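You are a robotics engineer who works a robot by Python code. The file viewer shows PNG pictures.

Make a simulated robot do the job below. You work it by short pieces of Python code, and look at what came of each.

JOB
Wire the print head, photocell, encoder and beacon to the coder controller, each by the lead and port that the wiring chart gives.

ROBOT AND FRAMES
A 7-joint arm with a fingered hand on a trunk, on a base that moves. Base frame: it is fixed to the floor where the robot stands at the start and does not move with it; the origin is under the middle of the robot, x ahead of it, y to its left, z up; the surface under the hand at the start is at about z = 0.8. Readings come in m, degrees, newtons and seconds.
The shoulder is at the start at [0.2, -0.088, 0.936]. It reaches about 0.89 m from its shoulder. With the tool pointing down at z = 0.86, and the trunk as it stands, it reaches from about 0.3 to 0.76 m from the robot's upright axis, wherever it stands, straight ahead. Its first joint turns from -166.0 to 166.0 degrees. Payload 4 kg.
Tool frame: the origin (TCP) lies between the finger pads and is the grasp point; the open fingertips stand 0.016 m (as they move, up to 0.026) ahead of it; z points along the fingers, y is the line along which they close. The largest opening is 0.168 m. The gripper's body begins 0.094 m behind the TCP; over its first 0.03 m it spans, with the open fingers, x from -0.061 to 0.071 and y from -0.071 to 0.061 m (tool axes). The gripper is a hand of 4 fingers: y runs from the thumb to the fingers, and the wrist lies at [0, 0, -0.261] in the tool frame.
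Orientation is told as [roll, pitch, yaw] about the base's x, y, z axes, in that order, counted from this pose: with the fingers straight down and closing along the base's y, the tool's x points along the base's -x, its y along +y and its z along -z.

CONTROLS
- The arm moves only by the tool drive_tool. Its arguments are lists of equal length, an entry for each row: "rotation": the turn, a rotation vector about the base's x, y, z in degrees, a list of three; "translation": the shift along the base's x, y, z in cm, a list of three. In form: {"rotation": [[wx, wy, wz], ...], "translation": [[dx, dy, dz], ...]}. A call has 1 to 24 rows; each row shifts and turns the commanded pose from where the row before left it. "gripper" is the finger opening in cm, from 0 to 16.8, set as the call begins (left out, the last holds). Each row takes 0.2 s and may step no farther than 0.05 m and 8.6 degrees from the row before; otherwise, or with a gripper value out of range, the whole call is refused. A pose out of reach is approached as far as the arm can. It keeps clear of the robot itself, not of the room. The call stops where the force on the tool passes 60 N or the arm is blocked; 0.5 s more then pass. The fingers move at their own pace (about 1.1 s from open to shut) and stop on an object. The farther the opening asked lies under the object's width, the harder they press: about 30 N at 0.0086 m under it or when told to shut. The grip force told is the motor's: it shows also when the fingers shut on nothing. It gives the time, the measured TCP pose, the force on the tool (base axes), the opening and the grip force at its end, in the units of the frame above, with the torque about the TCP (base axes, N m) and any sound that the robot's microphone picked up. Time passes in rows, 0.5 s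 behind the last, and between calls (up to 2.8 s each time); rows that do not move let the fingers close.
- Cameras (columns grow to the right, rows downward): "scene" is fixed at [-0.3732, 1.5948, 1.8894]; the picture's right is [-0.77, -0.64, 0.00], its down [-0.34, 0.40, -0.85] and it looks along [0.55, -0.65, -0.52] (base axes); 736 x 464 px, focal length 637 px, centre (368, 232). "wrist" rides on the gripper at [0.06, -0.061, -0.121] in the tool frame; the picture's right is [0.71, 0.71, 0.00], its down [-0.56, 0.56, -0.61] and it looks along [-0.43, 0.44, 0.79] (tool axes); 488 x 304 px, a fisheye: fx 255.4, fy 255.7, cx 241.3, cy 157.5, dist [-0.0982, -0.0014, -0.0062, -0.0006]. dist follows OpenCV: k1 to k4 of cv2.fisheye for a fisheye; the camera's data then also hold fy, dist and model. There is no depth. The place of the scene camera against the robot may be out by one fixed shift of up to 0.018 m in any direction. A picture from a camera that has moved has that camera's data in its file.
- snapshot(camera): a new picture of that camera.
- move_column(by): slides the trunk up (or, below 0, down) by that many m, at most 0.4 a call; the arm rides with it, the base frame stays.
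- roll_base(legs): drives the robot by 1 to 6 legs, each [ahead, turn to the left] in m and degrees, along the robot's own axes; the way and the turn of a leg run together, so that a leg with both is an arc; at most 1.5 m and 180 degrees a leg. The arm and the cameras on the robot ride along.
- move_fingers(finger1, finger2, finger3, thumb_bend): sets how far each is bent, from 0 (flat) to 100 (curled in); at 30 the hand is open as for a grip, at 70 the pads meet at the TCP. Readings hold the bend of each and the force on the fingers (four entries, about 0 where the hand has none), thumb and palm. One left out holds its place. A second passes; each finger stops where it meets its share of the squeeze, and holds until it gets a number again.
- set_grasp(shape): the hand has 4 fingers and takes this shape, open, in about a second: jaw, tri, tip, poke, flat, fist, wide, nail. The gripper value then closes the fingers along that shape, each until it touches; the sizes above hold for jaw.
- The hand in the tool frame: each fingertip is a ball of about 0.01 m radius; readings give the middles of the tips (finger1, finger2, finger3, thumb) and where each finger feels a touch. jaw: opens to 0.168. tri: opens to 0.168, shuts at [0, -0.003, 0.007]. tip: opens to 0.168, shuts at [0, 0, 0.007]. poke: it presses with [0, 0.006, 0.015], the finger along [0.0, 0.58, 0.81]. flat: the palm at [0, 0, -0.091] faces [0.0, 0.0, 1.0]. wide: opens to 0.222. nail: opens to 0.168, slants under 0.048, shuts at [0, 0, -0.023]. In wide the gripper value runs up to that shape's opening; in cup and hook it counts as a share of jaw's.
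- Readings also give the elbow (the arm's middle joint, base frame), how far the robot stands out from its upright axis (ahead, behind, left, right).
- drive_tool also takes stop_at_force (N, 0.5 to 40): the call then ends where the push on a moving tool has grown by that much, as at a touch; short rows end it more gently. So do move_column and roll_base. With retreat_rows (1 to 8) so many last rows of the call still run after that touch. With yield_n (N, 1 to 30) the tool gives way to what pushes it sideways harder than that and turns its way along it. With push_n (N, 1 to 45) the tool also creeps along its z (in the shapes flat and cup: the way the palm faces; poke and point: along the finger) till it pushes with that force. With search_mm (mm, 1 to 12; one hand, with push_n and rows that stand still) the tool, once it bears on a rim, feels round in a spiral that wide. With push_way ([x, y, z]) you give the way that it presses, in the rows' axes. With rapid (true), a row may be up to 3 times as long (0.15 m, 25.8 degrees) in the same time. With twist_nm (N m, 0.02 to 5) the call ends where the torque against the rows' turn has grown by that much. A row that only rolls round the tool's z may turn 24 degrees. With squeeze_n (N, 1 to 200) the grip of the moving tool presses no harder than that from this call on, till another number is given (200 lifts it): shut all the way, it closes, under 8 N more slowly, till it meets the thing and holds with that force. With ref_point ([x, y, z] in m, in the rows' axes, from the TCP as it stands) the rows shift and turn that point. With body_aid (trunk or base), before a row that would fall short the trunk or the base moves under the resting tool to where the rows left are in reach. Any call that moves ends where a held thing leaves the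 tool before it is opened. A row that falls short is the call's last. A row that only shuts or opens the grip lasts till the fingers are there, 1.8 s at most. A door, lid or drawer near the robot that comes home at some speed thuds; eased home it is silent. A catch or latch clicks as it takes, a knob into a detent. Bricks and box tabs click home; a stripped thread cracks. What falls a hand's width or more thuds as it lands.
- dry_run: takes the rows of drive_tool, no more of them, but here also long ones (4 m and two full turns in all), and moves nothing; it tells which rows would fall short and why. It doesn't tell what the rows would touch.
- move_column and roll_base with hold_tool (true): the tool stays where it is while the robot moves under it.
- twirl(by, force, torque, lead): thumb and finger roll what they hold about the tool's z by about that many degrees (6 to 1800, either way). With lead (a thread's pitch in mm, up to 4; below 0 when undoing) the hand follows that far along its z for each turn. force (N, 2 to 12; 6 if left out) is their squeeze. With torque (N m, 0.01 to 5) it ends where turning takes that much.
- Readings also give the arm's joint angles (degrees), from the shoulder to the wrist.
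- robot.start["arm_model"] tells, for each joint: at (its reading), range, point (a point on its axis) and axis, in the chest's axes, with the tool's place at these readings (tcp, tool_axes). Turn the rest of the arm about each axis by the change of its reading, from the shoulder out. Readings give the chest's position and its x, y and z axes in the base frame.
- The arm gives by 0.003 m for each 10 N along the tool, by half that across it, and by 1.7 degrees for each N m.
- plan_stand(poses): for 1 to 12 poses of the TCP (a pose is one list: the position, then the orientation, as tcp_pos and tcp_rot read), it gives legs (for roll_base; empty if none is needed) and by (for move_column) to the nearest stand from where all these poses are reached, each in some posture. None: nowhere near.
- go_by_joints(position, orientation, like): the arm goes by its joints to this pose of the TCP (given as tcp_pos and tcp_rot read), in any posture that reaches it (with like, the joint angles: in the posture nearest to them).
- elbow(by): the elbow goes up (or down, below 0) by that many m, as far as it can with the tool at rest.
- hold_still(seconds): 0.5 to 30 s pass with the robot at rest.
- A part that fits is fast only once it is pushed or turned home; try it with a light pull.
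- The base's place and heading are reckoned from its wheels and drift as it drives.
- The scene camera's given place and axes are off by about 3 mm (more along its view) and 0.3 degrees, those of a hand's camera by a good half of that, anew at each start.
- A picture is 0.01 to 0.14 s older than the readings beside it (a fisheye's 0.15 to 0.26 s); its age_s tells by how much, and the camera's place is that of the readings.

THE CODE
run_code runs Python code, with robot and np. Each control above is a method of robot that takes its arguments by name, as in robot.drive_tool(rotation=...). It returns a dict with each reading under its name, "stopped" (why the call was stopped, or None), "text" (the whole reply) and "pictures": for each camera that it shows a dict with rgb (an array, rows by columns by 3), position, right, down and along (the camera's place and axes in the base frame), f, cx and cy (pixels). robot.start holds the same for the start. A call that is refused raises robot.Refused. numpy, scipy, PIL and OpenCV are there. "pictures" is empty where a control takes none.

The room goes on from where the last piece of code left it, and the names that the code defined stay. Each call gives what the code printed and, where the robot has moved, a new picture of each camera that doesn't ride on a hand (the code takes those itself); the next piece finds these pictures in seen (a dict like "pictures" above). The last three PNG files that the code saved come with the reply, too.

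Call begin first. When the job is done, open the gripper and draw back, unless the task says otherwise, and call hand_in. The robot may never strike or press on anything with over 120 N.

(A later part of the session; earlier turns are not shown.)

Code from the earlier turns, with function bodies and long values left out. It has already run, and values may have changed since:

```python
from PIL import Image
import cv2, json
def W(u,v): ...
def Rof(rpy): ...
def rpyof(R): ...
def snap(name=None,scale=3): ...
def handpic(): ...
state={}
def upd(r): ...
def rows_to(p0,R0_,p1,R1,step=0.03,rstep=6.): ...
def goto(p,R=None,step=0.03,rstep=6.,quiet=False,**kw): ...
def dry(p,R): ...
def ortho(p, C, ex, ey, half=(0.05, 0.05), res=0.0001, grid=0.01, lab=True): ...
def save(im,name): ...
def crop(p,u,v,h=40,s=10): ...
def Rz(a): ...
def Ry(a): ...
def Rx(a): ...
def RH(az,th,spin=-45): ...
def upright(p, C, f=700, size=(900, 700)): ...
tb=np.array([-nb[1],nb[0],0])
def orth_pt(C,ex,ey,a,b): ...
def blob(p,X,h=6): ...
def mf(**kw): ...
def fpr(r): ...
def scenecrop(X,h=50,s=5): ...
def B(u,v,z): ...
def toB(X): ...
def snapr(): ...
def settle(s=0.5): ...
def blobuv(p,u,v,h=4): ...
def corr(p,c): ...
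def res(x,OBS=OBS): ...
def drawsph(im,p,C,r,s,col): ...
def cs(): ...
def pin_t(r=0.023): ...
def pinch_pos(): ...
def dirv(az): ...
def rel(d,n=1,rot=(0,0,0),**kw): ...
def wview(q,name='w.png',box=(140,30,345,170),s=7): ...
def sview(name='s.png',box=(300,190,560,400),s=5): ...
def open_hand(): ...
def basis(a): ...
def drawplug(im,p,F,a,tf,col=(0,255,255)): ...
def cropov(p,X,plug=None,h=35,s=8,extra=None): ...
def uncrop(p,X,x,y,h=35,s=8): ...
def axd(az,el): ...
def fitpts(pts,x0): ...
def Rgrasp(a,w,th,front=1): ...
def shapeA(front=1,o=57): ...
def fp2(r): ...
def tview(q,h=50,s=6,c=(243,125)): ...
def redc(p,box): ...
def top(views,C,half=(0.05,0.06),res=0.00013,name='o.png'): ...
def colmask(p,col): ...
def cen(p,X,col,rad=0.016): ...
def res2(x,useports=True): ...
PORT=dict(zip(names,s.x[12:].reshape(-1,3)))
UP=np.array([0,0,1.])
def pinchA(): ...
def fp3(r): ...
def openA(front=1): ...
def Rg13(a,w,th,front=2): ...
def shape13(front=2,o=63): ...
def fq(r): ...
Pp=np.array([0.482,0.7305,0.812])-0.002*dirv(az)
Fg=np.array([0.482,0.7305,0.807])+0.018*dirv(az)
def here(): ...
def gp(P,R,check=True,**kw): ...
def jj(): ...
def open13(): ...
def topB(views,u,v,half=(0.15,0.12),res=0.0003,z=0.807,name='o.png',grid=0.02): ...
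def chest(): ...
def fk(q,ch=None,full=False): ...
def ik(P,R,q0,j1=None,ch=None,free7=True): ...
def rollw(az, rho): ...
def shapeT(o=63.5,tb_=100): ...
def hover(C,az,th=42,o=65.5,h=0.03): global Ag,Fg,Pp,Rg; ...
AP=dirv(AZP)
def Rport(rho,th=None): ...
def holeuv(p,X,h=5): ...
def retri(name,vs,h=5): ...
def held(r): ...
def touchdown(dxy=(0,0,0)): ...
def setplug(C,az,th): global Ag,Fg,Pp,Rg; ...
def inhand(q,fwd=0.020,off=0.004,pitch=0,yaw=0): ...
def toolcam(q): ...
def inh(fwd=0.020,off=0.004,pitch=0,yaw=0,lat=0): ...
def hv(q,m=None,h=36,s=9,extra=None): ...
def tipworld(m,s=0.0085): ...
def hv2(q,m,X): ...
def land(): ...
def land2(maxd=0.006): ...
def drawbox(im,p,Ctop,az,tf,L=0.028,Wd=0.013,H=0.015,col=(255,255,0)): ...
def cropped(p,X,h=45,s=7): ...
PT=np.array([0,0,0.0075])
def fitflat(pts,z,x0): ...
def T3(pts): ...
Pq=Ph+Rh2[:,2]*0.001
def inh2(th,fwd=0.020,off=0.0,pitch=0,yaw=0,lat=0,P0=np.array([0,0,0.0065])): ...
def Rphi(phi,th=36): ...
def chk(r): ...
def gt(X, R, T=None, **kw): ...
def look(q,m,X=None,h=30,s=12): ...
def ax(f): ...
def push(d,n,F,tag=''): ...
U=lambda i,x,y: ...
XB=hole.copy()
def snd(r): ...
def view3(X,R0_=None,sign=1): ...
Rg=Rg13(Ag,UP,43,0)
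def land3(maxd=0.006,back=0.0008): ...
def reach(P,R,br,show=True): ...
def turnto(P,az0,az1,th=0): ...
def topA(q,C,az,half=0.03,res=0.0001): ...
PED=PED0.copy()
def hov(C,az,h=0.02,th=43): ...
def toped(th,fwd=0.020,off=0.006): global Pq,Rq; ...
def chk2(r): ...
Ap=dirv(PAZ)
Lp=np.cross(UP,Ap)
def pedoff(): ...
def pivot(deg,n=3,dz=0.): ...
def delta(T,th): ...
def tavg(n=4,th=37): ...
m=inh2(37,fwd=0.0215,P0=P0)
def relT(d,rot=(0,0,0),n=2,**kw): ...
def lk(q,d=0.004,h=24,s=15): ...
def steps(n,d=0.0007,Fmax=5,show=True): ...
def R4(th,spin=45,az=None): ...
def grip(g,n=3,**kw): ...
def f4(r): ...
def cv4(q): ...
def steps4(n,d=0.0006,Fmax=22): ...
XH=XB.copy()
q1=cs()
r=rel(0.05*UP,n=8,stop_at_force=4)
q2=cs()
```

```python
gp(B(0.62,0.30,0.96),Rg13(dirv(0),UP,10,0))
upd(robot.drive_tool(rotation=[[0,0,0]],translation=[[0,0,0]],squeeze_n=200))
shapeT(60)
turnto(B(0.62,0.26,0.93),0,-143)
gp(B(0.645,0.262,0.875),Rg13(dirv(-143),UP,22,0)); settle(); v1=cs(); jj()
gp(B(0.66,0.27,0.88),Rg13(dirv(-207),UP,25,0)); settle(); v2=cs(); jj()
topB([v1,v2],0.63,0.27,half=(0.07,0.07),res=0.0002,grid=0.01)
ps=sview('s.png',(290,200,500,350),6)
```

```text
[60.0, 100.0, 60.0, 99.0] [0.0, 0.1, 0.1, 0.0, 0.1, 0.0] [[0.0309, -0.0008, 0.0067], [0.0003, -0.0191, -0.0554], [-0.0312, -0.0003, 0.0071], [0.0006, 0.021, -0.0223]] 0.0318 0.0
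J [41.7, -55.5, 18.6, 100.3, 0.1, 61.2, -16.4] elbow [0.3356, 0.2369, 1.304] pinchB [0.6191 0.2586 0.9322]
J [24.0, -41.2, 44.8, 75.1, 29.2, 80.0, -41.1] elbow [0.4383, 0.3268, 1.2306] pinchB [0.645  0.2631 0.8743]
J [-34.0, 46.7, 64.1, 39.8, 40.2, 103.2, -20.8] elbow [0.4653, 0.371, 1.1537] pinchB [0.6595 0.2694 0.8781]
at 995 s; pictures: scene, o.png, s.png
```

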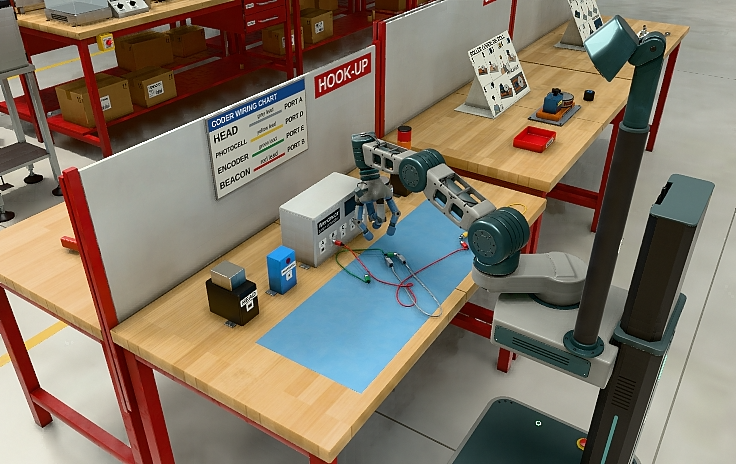

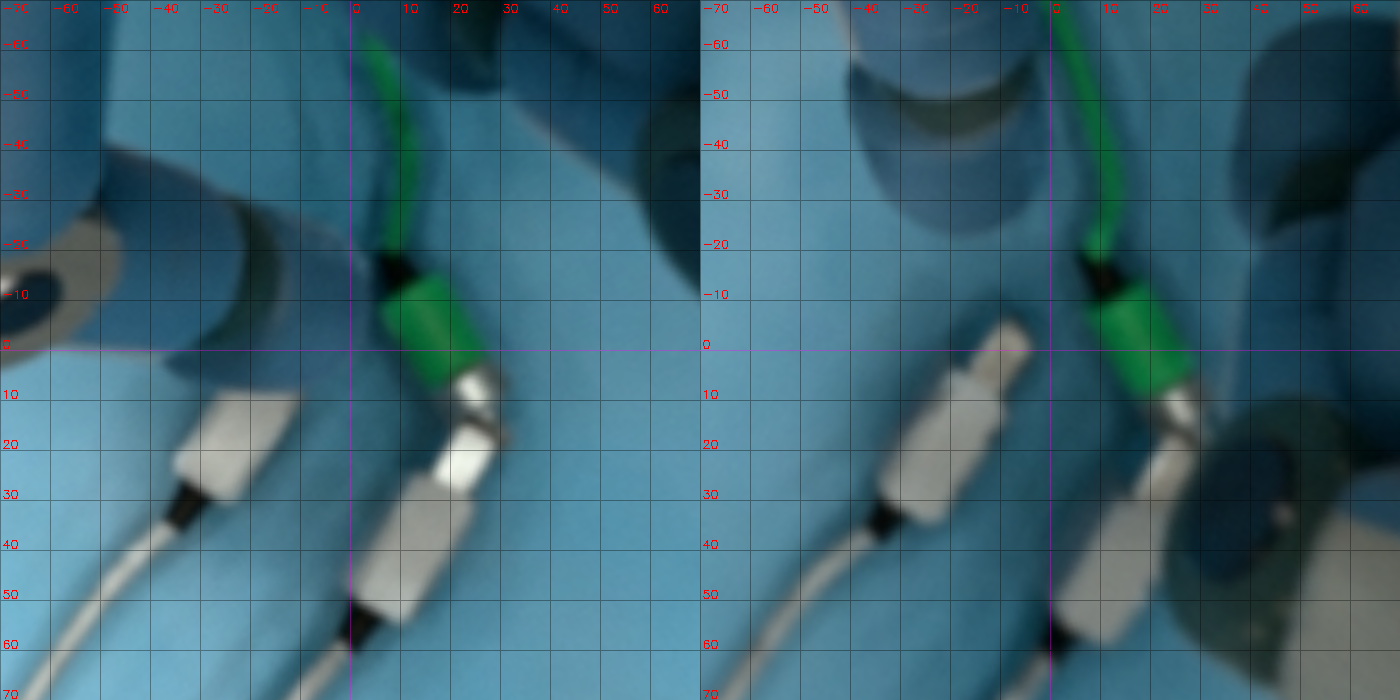

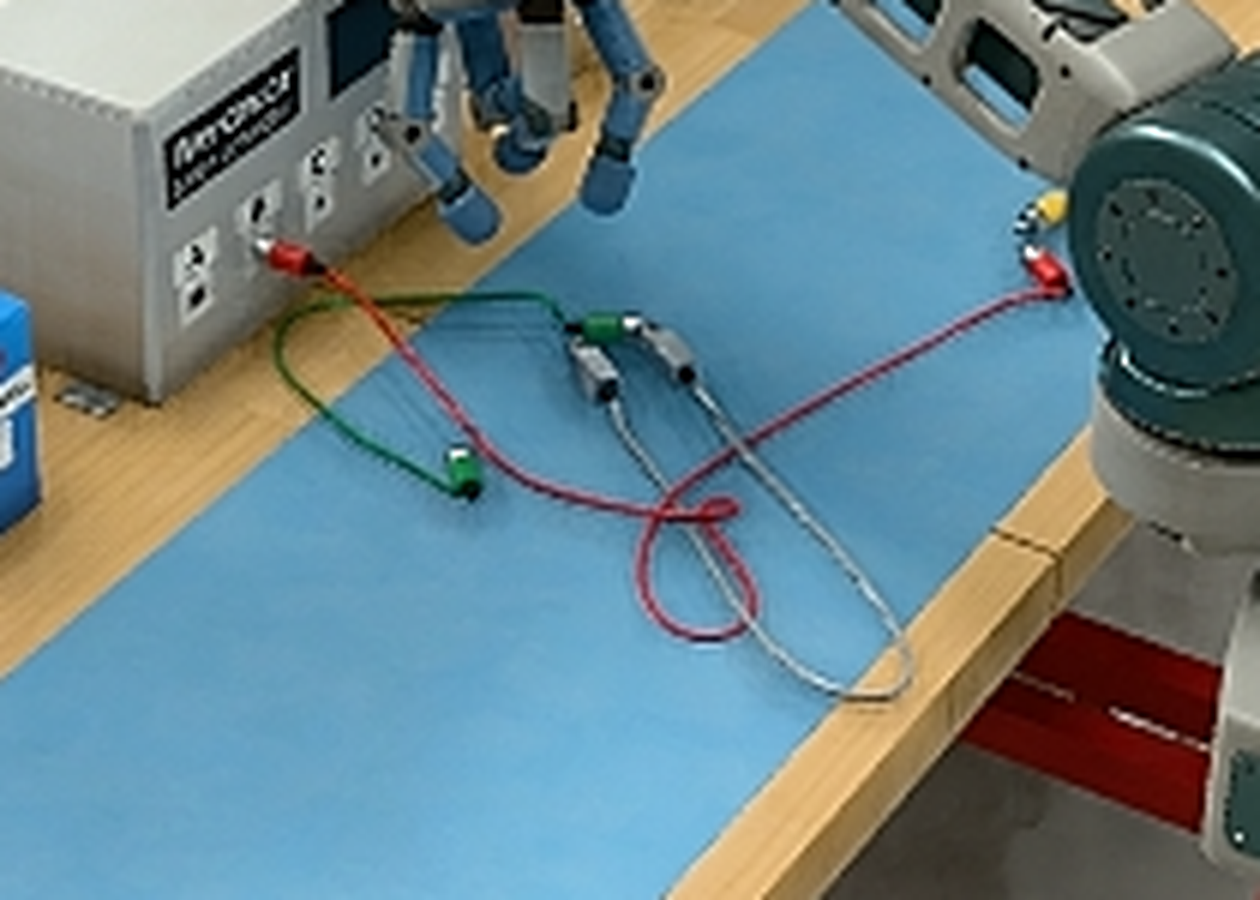

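```python
def reach2(P,R,j7,j1s=(-60,-40,-20,0,20,40,60,80)):
    T=np.array(P)-R@PT; out=[]
    for j1 in j1s:
        q,e=ik(T,R,np.array([j1,-j1*1.3,45,60,20,80,j7]),j1=j1)
        if e<0.5: out.append(np.round(q).astype(int).tolist())
    return out
for az in (153,130,175):
  for th in (22,34):
    print(az,th,reach2(PED+[0,0,0.007],Rg13(dirv(az),UP,th,0),30.)); print('   ',dry(PED+[0,0,0.014],Rg13(dirv(az),UP,th,0)).split('\n')[0])
print('pick',reach2(B(0.632,0.253,0.812),Rg13(dirv(-143),UP,10,0),0.))
```

```text
153 22 [[-40, 61, 49, 78, -17, 74, 28], [-20, 36, 41, 93, -16, 66, 31], [0, 9, 38, 99, -19, 62, 40], [20, -18, 40, 96, -24, 61, 51], [40, -43, 47, 83, -32, 65, 64]]
    every row is in reach
153 34 [[0, 16, 53, 79, -47, 76, 61], [20, -11, 57, 74, -57, 74, 77]]
    every row is in reach
130 22 [[-40, 67, 47, 83, -28, 67, 54], [-20, 42, 38, 99, -24, 59, 53], [0, 15, 34, 106, -25, 54, 60], [20, -13, 35, 105, -27, 52, 69], [40, -40, 41, 95, -31, 53, 80], [60, -63, 51, 75, -39, 59, 93]]
    every row is in reach
130 34 [[-20, 50, 53, 80, -52, 71, 73], [0, 23, 47, 92, -45, 64, 71], [20, -5, 47, 92, -47, 59, 79], [40, -32, 53, 81, -54, 59, 93]]
    every row is in reach
175 22 [[-59, 72, 65, 48, 26, 89, -27], [-40, 53, 49, 77, 3, 76, -4], [-20, 29, 42, 91, -3, 69, 5], [0, 2, 39, 95, -9, 67, 16], [20, -24, 42, 91, -15, 68, 29], [40, -48, 50, 76, -26, 73, 43]]
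    every row is in reach
175 34 [[-20, 30, 55, 71, -12, 87, 13], [0, 6, 54, 76, -28, 84, 32]]
    every row is in reach
pick [[-60, 75, 53, 70, 16, 64, -60], [-40, 52, 42, 90, 12, 55, -52], [-20, 27, 35, 103, 9, 50, -44], [0, -1, 32, 107, 7, 49, -35], [20, -29, 35, 103, 6, 52, -26], [40, -55, 41, 91, 5, 57, -20], [60, -78, 52, 71, 6, 67, -18], [79, -99, 73, 31, 21, 85, -32]]
at 995 s; pictures: scene
```

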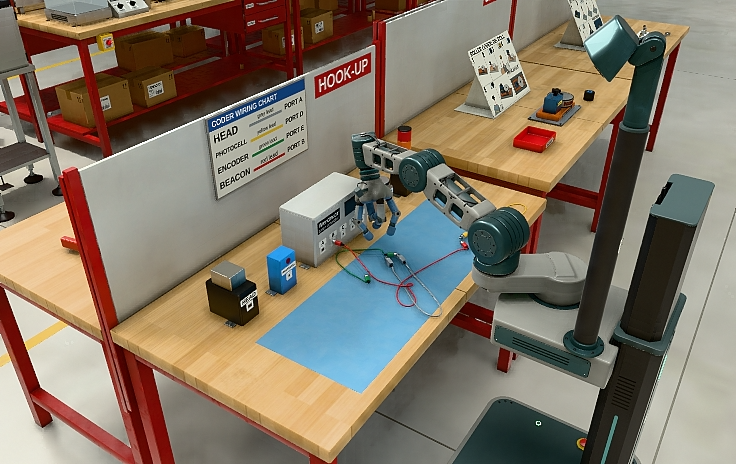

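```python
Rd=Rg13(dirv(-173),UP,5,0)
gp(B(0.673,0.298,0.87),Rd); mf(finger1=69,finger3=69); jj()
r=gp(B(0.673,0.298,0.8135),Rd,step=0.008,stop_at_force=3); fq(r)
r=gp(B(0.682,0.215,0.8135),Rd,step=0.005,stop_at_force=3); fq(r)
gp(B(0.682,0.228,0.8135),Rd,step=0.005); gp(B(0.675,0.235,0.885),Rd,step=0.015); mf(finger1=58,finger3=58)
gp(B(0.675,0.22,0.885),Rg13(dirv(-190),UP,20,0)); settle(); v1=cs(); jj()
topB([v1],0.66,0.24,half=(0.10,0.08),res=0.0002,grid=0.01)
ps=sview('s.png',(290,200,500,350),6)
```

```text
J [-67.9, 77.3, 68.9, 26.8, 40.7, 89.2, -50.1] elbow [0.3894, 0.435, 1.1261] pinchB [0.673  0.298  0.8711]
t=1001.0 f1=(10.5,7.0) f3=(-11.4,7.1) F=0.0,0.1 oth=0.1,0.1 grip=0.1 ext=[0.1, -0.6, -1.0] touch=None,None 
t=1005.1 f1=(10.5,7.0) f3=(-11.4,7.1) F=0.0,0.0 oth=0.2,0.0 grip=0.0 ext=[0.6, -0.8, -0.5] touch=None,None 
J [-18.3, 28.5, 53.8, 53.5, 38.0, 93.2, -31.9] elbow [0.4697, 0.3467, 1.1851] pinchB [0.6764 0.2198 0.8863]
at 1011 s; pictures: scene, o.png, s.png
```

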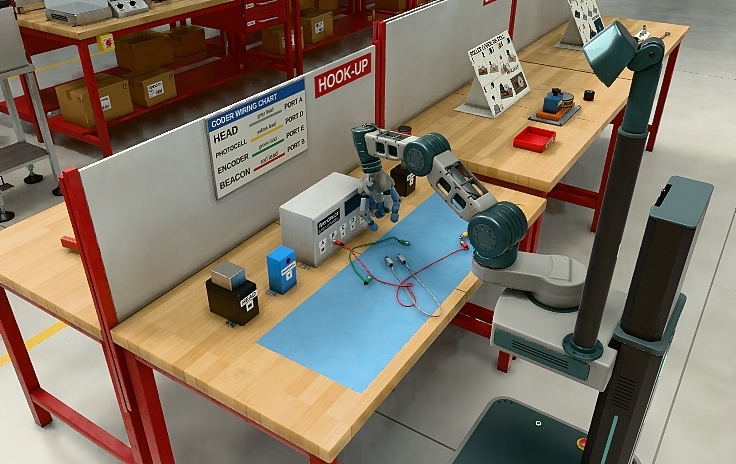

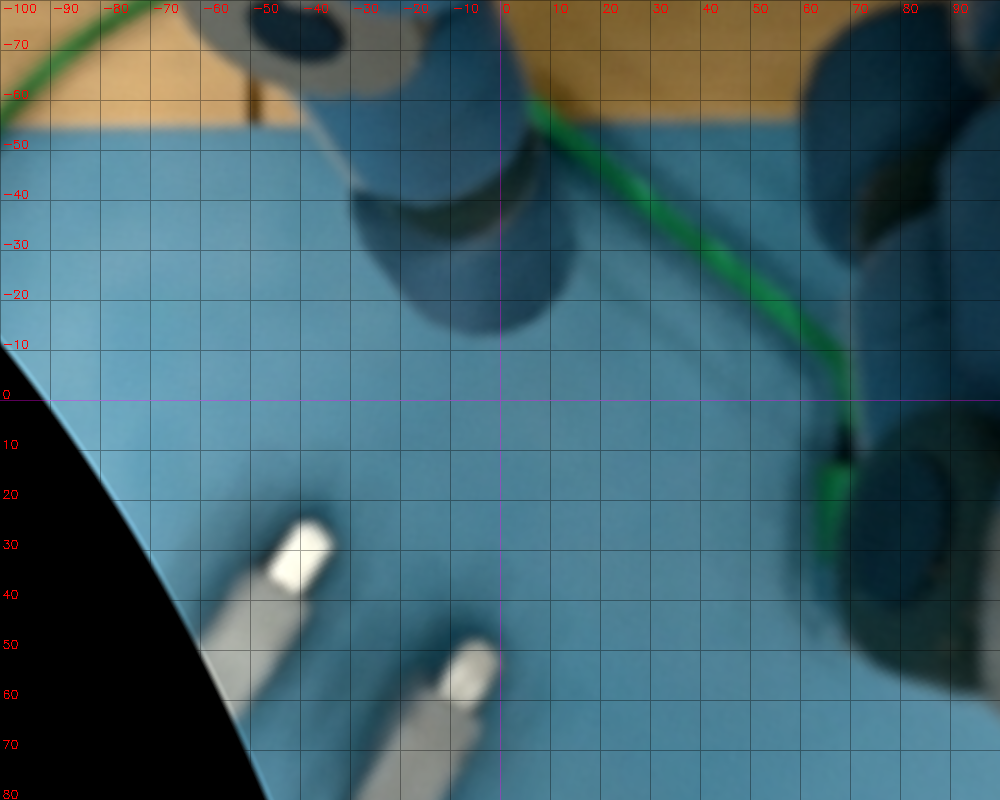

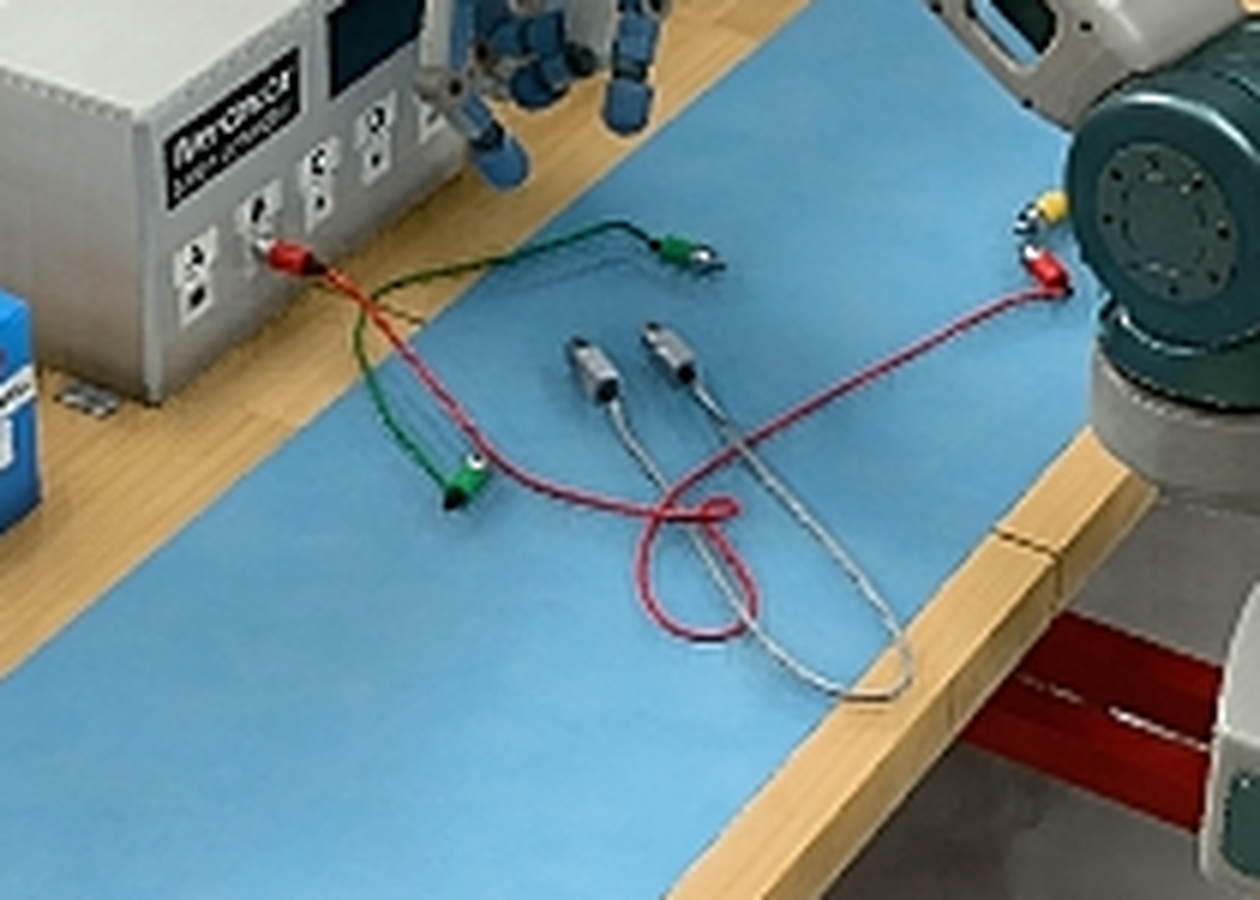

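```python
mf(finger1=63,finger3=63)
q=hov(B(0.637,0.170,0.807),186,h=0.012,th=4)
```

```text
J [-67.4, 91.1, 76.3, 19.9, 36.9, 86.9, -60.0] elbow [0.3865, 0.3731, 1.0852] pinchB [0.639  0.1724 0.8245]
t=1014.3 f1=(24.4,7.3) f3=(-23.7,6.6) F=0.0,0.1 oth=0.1,0.1 grip=0.1 ext=[-0.6, -0.5, -0.7] touch=None,None
at 1014 s; pictures: scene, c.png
```

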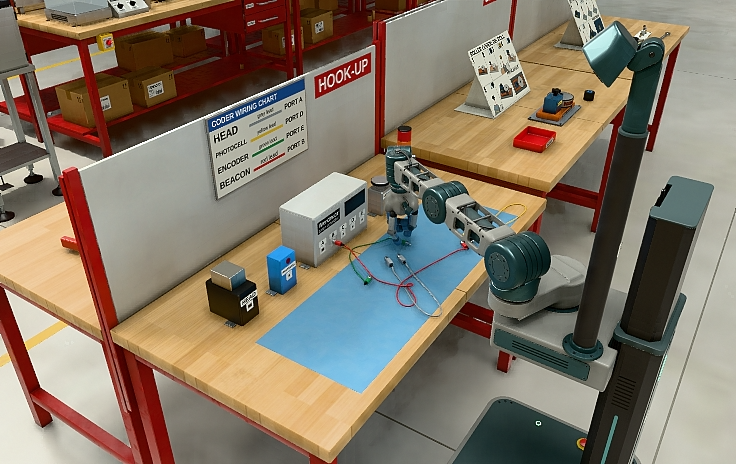

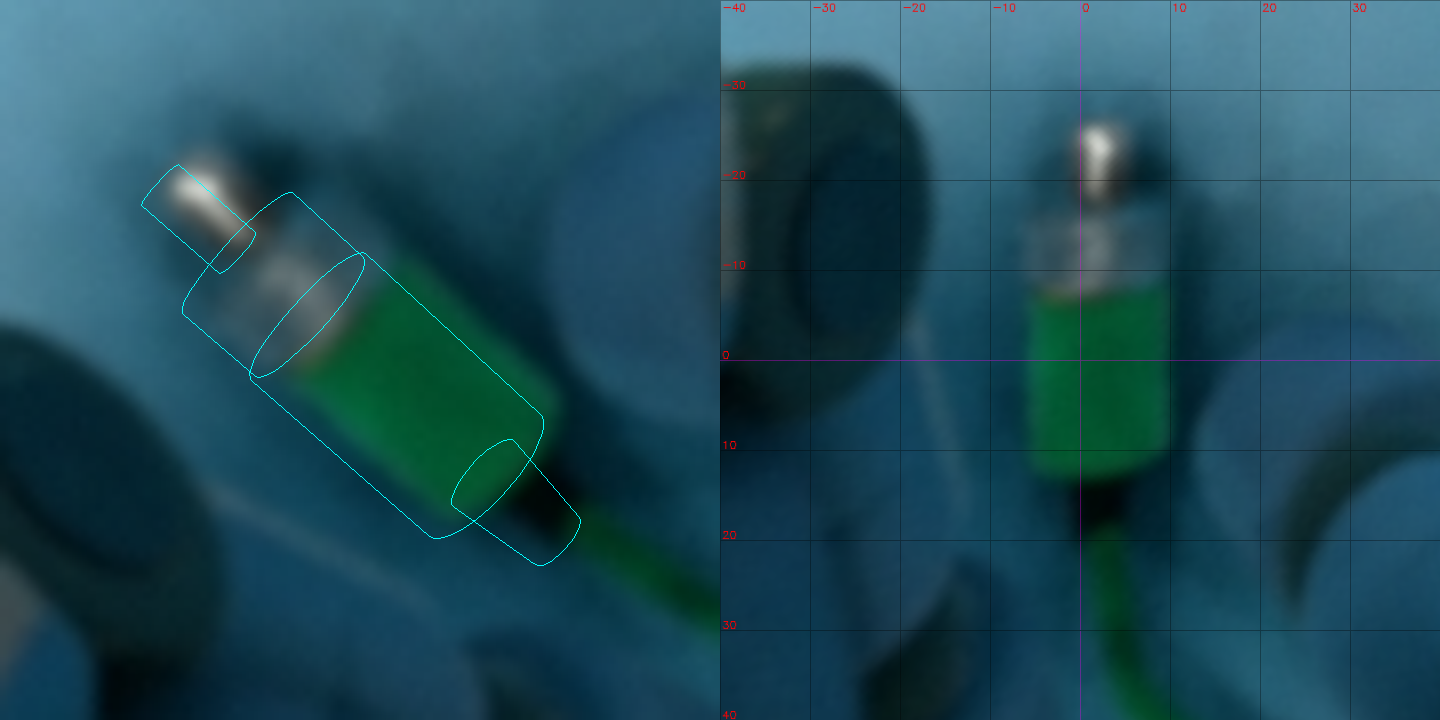

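```python
def shiftplug(right,back,daz=0,th=None):
    global Cp,AZ
    az=np.degrees(np.arctan2(Ag[1],Ag[0])); C=Fg-0.018*Ag-right/1000*np.cross(UP,Ag)-back/1000*Ag
    t=np.degrees(np.arcsin(Rg[:,2]@Ag)) if th is None else th
    setplug(C,az+daz,t); return az+daz,t
def repost(like,P=None,R=None):
    P=here() if P is None else P; R=state['R'] if R is None else R
    r=upd(robot.go_by_joints(position=list(P-R@PT),orientation=list(rpyof(R)),like=list(like))); print(r['stopped']); jj()
def landv(h0=0.006,back=0.0008):
    az=np.degrees(np.arctan2(Ag[1],Ag[0])); t=np.degrees(np.arcsin(Rg[:,2]@Ag))
    dep=max(0.010,0.0063*np.sin(np.radians(t))+0.011*np.cos(np.radians(t)))
    gp(Pp+[0,0,dep-0.0105+0.004],Rg,step=0.004); land3(0.007,back); q=cs()
    global m
    m=inh2(t,fwd=0.020,off=dep-0.007+0.0005)
    save(np.hstack([hv(q,m,h=40,s=9),cv2.resize(topA(q,Fg-0.018*Ag,az,0.04),(720,720))]),'c.png'); return q
shiftplug(2.0,1.5,0)
gp(Pp+[0,0,0.12],Rg); repost([20,-29,35,103,6,52,10])
gp(Pp+[0,0,0.02],Rg); mf(finger1=64.5,finger3=64.5); jj()
q=landv()
```

```text
None
J [27.5, -23.3, 18.8, 98.0, 0.6, 66.8, -4.5] elbow [0.3621, 0.2365, 1.2951] pinchB [0.6412 0.1714 0.9301]
J [27.4, -23.0, 30.2, 104.8, 0.3, 48.9, -3.9] elbow [0.4052, 0.2359, 1.2737] pinchB [0.6404 0.1698 0.83  ]
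t=1024.9 f1=(21.8,7.0) f3=(-23.1,5.4) F=0.5,0.0 oth=0.0,0.0 grip=0.5 ext=[0.6, 0.2, 0.9] touch=[0.0234, 0.0056, 0.0178],None stopped in row 12: the force on the tool changed by as much as was asked; the commanded pose now lies on the row's line, as far along as the tool got
t=1026.1 f1=(21.6,6.1) f3=(-21.0,6.5) F=0.1,0.1 oth=0.1,0.0 grip=0.1 ext=[-0.2, 0.3, 0.6] touch=None,None 
landed [-0.5 -2.7  1.4]
at 1026 s; pictures: scene, c.png
```

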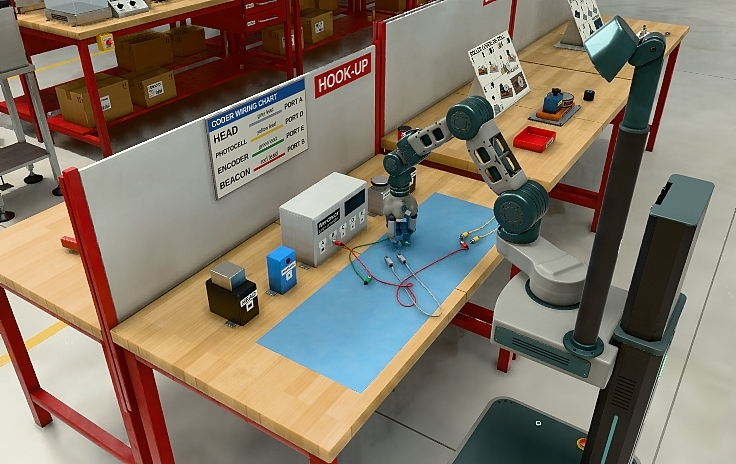

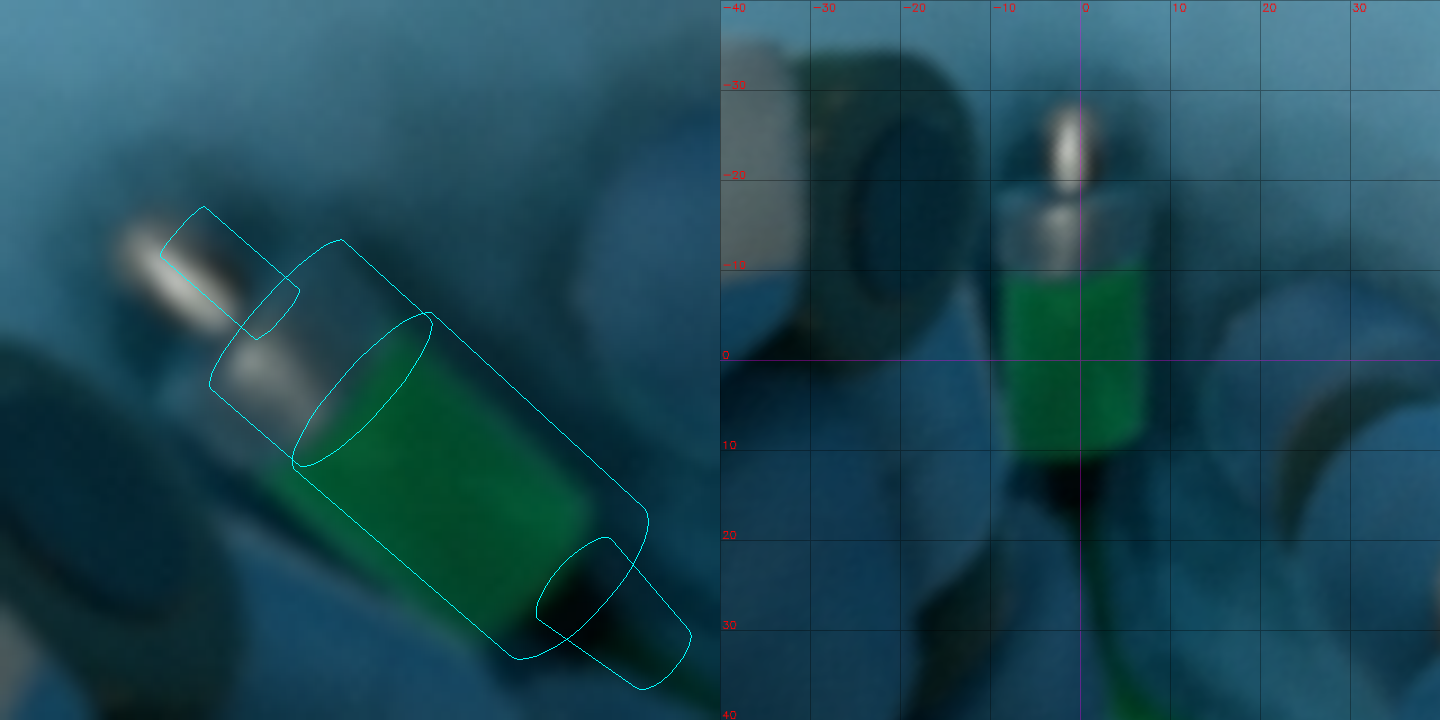

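```python
def toped(th,az,fwd=0.020,off=0.006,lift=0.024):
    global Rq,Pq,Ap,Lp
    Ap=dirv(az); Lp=np.cross(UP,Ap); Rq=Rg13(Ap,UP,th,0)
    Pq=PED+Ap*(0.0175-fwd); Pq[2]=0.8165+0.0065+off+0.0005
    chk2(rel([0,0,lift],n=2))
    chk2(gp(Pq+[0,0,0.005],Rq,step=0.025,rstep=8,check=False))
    r=rel([0,0,-0.007],n=7,stop_at_force=1.6); fq(r); print('ped',pedoff())
def pinch(a=67.0,b=68.1):
    r=mf(finger1=a,finger3=a); fq(r)
    r=mf(finger1=b,finger3=b); chk2(r); return r
print(dry(PED+[0,0,0.02],Rg13(dirv(153),UP,4,0)).split('\n')[0])
rel(0.0035*np.cross(UP,Ag),n=2); fq(settle())
pinch(66.8,68.0); qref=cs()
toped(4,153,fwd=0.021,off=0.0048); q=cs()
save(np.hstack([hv(qref,m,h=40,s=9),hv(q,m,h=40,s=9)]),'c.png')
```

```text
every row is in reach
t=1027.2 f1=(21.6,6.1) f3=(-21.0,6.5) F=0.0,0.1 oth=0.1,0.0 grip=0.0 ext=[0.4, 0.1, 0.5] touch=None,None 
t=1028.1 f1=(17.2,7.5) f3=(-18.2,7.2) F=0.1,0.0 oth=0.0,0.0 grip=0.0 ext=[0.1, 0.1, -0.1] touch=None,None 
t=1029.2 f1=(13.0,7.7) f3=(-13.6,6.3) F=2.3,2.4 oth=0.0,0.0 grip=2.5 ext=[0.2, 0.5, 0.1] touch=[0.0073, 0.0007, 0.0092],[-0.0061, 0.0005, 0.0093] 
t=1030.0 f1=(13.0,7.7) f3=(-13.6,6.3) F=2.3,2.4 oth=0.0,0.1 grip=1.9 ext=[0.4, 0.6, -0.2] touch=[0.0078, -0.0004, 0.0104],[-0.0058, 0.0, 0.0084] 
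t=1031.6 f1=(13.0,7.7) f3=(-13.6,6.3) F=2.2,2.4 oth=0.0,0.1 grip=2.4 ext=[-0.2, -0.6, -0.6] touch=[0.0068, -0.0001, 0.0098],[-0.0066, 0.0005, 0.0085] 
t=1033.5 f1=(13.0,7.7) f3=(-13.6,6.3) F=2.6,2.8 oth=0.0,0.0 grip=2.4 ext=[-0.1, 0.2, 0.4] touch=[0.0062, -0.0002, 0.0095],[-0.0063, -0.0004, 0.0086] stopped in row 7: the force on the tool changed by as much as was asked; the commanded pose now lies on the row's line, as far along as the tool got
ped [-3.3 -1.4  5.2]
at 1034 s; pictures: scene, c.png
```

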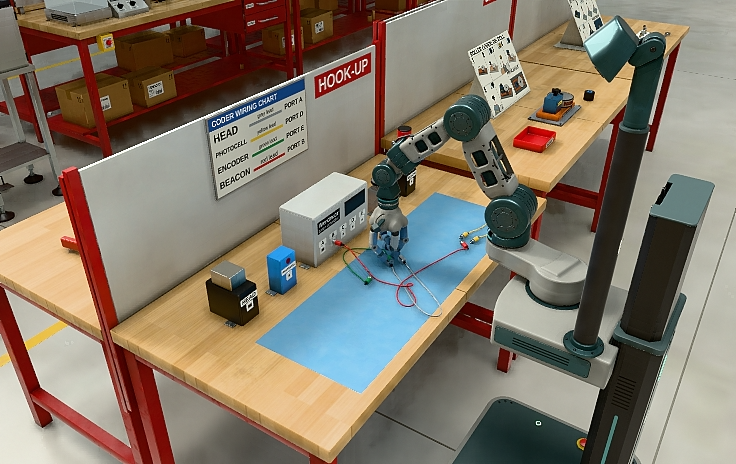

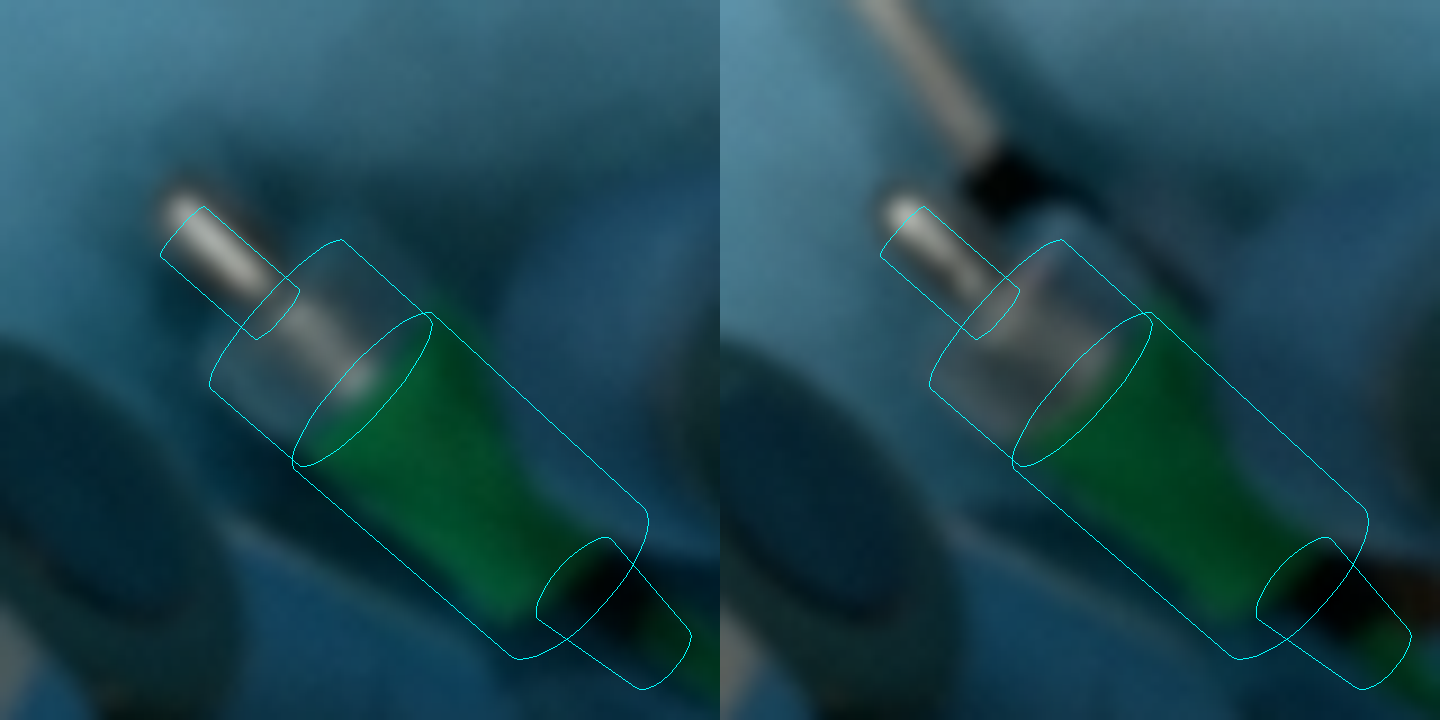

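```python
r=mf(finger1=66.0,finger3=66.0); fq(r); q1=cs()
r=rel([0,0,-0.0048],n=4); fq(r); print(pedoff()); q2=cs()
r=pivot(16,4); fq(r); print(pedoff(),np.degrees(np.arcsin(state['R'][:,2]@Ap))); q3=cs()
save(np.hstack([hv(q1,m,h=40,s=6),hv(q2,inh2(4,fwd=0.021),h=40,s=6),hv(q3,inh2(20,fwd=0.021),h=40,s=6)]),'c.png')
```

```text
t=1034.4 f1=(17.2,7.9) f3=(-18.2,7.3) F=0.0,0.1 oth=0.1,0.0 grip=0.1 ext=[-0.9, -0.9, 0.9] touch=None,None 
t=1035.6 f1=(17.2,7.9) f3=(-18.2,7.3) F=0.0,0.0 oth=0.0,0.0 grip=0.1 ext=[-0.2, -0.1, 0.2] touch=None,None 
[-4.  -2.2  0.1]
t=1037.0 f1=(17.2,7.9) f3=(-18.2,7.3) F=0.0,0.0 oth=0.1,0.0 grip=0.1 ext=[-0.2, -0.2, 0.0] touch=None,None 
[-2.5 -1.6 -0.4] 20.19917344223271
at 1037 s; pictures: scene, c.png
```

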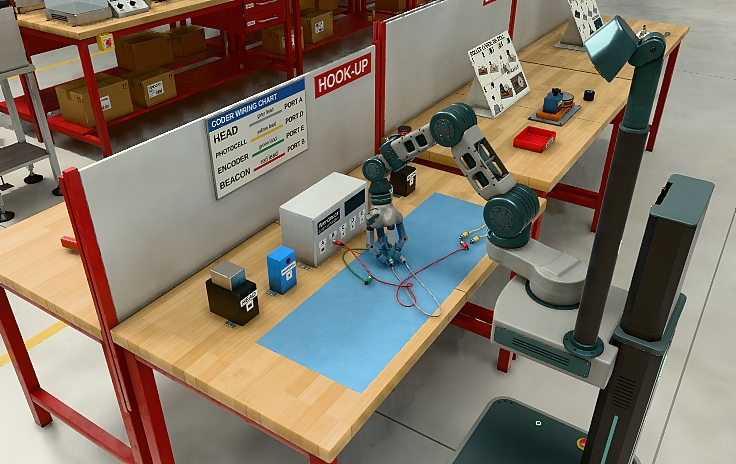

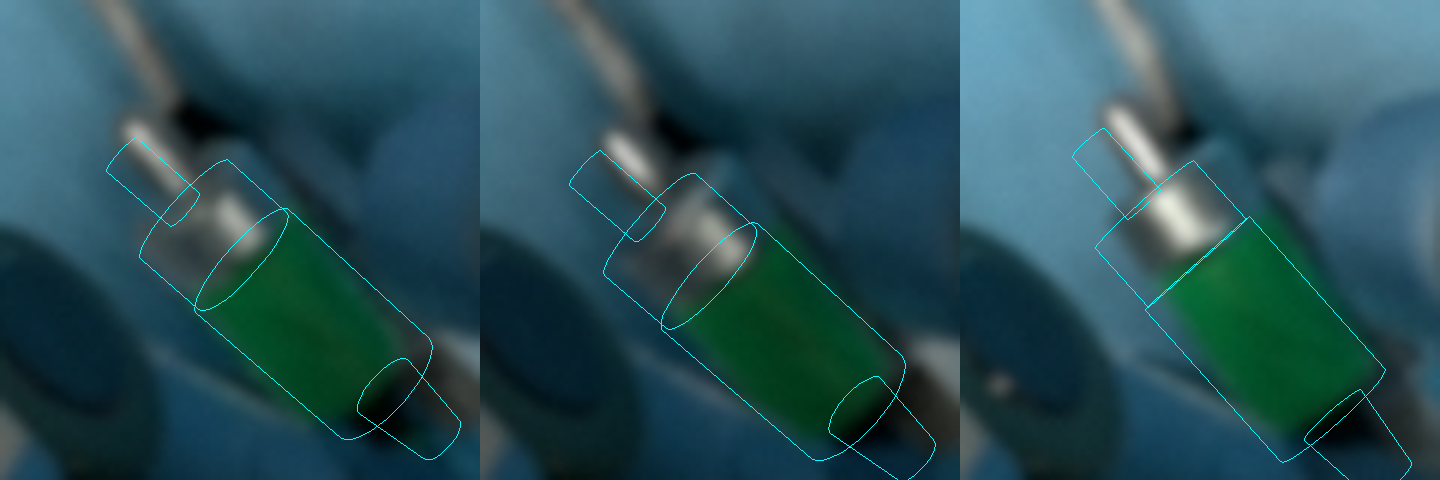

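```python
def yawp(deg,n=2):
    return upd(robot.drive_tool(rotation=[[0,0,deg/n]]*n,translation=[[0,0,0]]*n,ref_point=list(state['R']@np.array([0,0,0.0068]))))
r=yawp(-6); r=pivot(15,4,-0.0003); fq(r); Ap=np.cross(UP,state['R'][:,0]); Ap/=np.linalg.norm(Ap); Lp=np.cross(UP,Ap)
print(pedoff(),np.degrees(np.arcsin(state['R'][:,2]@Ap)),r['stopped']); jj(); q3=cs()
m=inh2(35,fwd=0.021)
save(np.hstack([hv(q3,m,h=40,s=9),hv(q3,None,h=40,s=9)]),'c.png')
```

```text
t=1039.3 f1=(17.2,7.9) f3=(-18.2,7.3) F=0.1,0.0 oth=0.0,0.2 grip=0.1 ext=[-0.6, -0.2, -0.7] touch=None,None 
[-3.3 -1.1  0.2] 35.000000000000014 None
J [8.0, 7.4, 54.9, 77.4, -54.8, 73.6, 73.9] elbow [0.4857, 0.2489, 1.1861] pinchB [0.6143 0.2907 0.8237]
at 1040 s; pictures: scene, c.png
```

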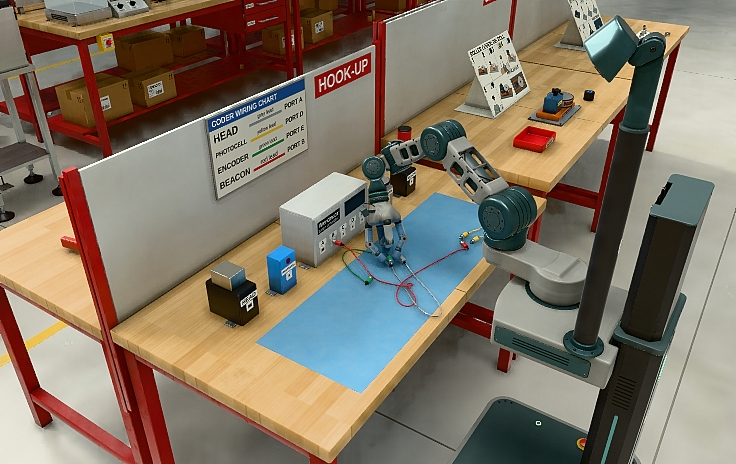

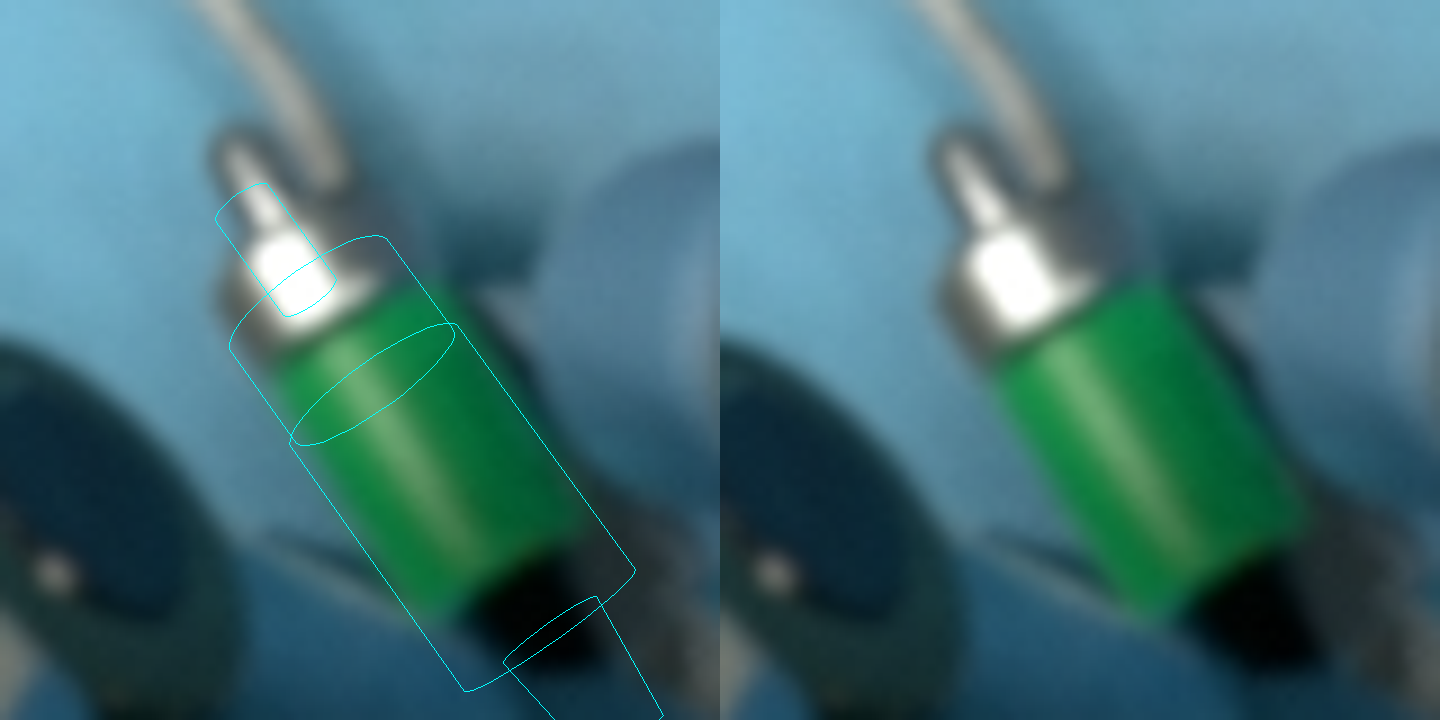

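```python
yawp(-3); rel(0.0015*Ap)
r=mf(finger1=68.3,finger3=68.3); fq(r); T=tavg(4,35); q3=cs()
m=inh2(35,fwd=0.024)
save(np.hstack([hv(q3,m,h=40,s=9),hv(q3,None,h=40,s=9)]),'c.png')
```

```text
t=1042.3 f1=(13.1,7.7) f3=(-13.8,7.8) F=5.1,5.0 oth=0.0,0.0 grip=4.8 ext=[-0.2, -0.3, -0.4] touch=[0.007, 0.0001, 0.0065],[-0.0068, 0.0, 0.0064] 
t=1044.9 f1=(13.1,7.7) f3=(-13.8,7.8) F=5.1,5.3 oth=0.0,0.1 grip=4.5 ext=[-0.5, -0.9, -0.3] touch=[0.0072, -0.0001, 0.0069],[-0.0063, 0.0002, 0.0062] 
touch mean [ 6.87 -0.15  6.98 -6.75  0.12  6.7 ] tipz 7.8 shallow~ -1.3
at 1045 s; pictures: scene, c.png
```

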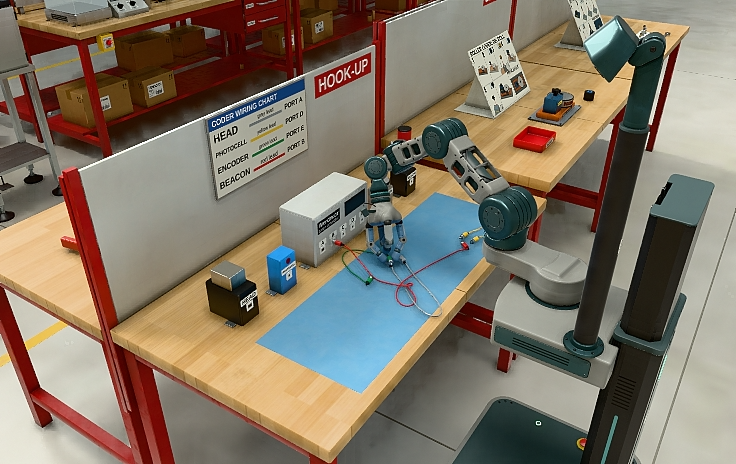

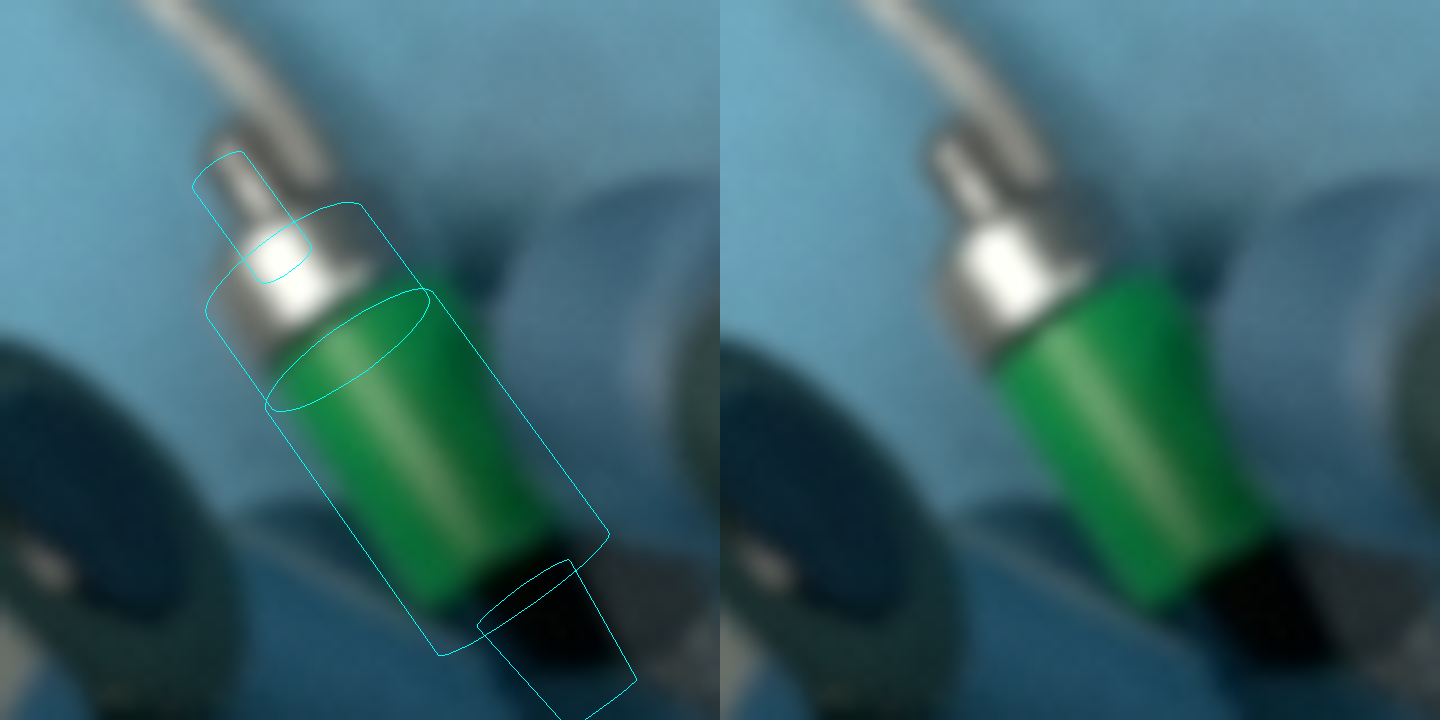

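```python
chk(rel([0,0,0.004],n=2)); chk(rel([0,0,0.04],n=3)); q0_=cs()
P0=np.array([0,0,0.0069]); m=inh2(35,fwd=0.0253,yaw=-2.0,P0=P0); Tt=m[0]+0.0085*m[1]
chk(gp(B(0.62,0.25,0.89),Rg13(dirv(120),UP,10,0),rstep=7)); chk(gp(B(0.63,0.18,0.89),Rg13(dirv(70),UP,15,0),rstep=7)); jj()
RE=Rport(15,35); PE=PORT['ENC']; va=[]
chk(gp(B(0.66,0.10,0.88),Rg13(dirv(25),UP,30,0),rstep=7)); jj()
for d,dv,dz,rho in [(0.085,0.045,0.02,40),(0.075,0.0,0.01,5)]:
    chk(gp(PE-d*AP+dv*tb+[0,0,dz],Rport(rho,35),step=0.02)); settle(); va.append(cs()); jj()
save(np.hstack([cropov(v,PE,h=30,s=8,extra=[PE]) for v in va]+[hv(va[-1],m,h=40,s=6)]),'c.png')
ps=sview('s.png',(290,170,500,330),6)
```

```text
t=1047.4 f1=(13.1,7.7) f3=(-13.8,7.8) F=5.1,5.2 oth=0.0,0.0 grip=4.9 ext=[0.2, -0.4, -1.1] touch=[0.007, 0.0004, 0.006],[-0.0067, 0.0001, 0.0066] 
t=1048.7 f1=(13.1,7.7) f3=(-13.8,7.8) F=5.1,5.2 oth=0.0,0.1 grip=5.1 ext=[0.2, -0.1, -0.7] touch=[0.0075, 0.0005, 0.0072],[-0.007, 0.0004, 0.0068] 
t=1050.1 f1=(13.1,7.7) f3=(-13.8,7.8) F=4.9,4.9 oth=0.0,0.0 grip=4.5 ext=[0.5, 0.7, -0.6] touch=[0.0068, 0.0001, 0.0061],[-0.0064, 0.0001, 0.0069] 
t=1052.1 f1=(13.1,7.7) f3=(-13.8,7.8) F=4.9,5.0 oth=0.0,0.1 grip=5.3 ext=[-0.2, -0.2, -1.5] touch=[0.0078, 0.0005, 0.0073],[-0.0063, -0.0008, 0.0069] 
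J [-8.0, 42.9, 19.8, 110.5, -23.1, 49.3, 99.1] elbow [0.3602, 0.272, 1.3039] pinchB [0.629  0.1793 0.8891]
t=1054.2 f1=(13.1,7.7) f3=(-13.8,7.8) F=5.0,4.9 oth=0.0,0.0 grip=5.2 ext=[-0.1, -0.6, 0.3] touch=[0.007, -0.0011, 0.0077],[-0.0074, 0.0005, 0.0075] 
J [-4.6, 54.5, 21.8, 117.6, -31.0, 25.3, 129.0] elbow [0.3463, 0.2306, 1.2965] pinchB [0.6578 0.1014 0.8789]
t=1056.3 f1=(13.1,7.7) f3=(-13.8,7.8) F=4.9,5.0 oth=0.0,0.0 grip=5.3 ext=[0.0, 0.6, -0.6] touch=[0.007, 0.0001, 0.0067],[-0.0075, 0.0002, 0.0067] 
J [-30.9, 55.8, 29.5, 124.5, 14.5, -23.0, 140.9] elbow [0.3711, 0.3406, 1.2797] pinchB [0.6977 0.0729 0.8696]
t=1058.6 f1=(13.1,7.7) f3=(-13.8,7.8) F=5.1,4.9 oth=0.0,0.0 grip=5.0 ext=[0.9, -0.4, -0.6] touch=[0.0072, 0.0004, 0.0072],[-0.0066, -0.0001, 0.0073] 
J [-6.0, 53.7, 29.8, 112.6, -22.5, 8.5, 139.3] elbow [0.372, 0.2179, 1.2797] pinchB [0.7049 0.0291 0.8591]
at 1059 s; pictures: scene, c.png, s.png
```

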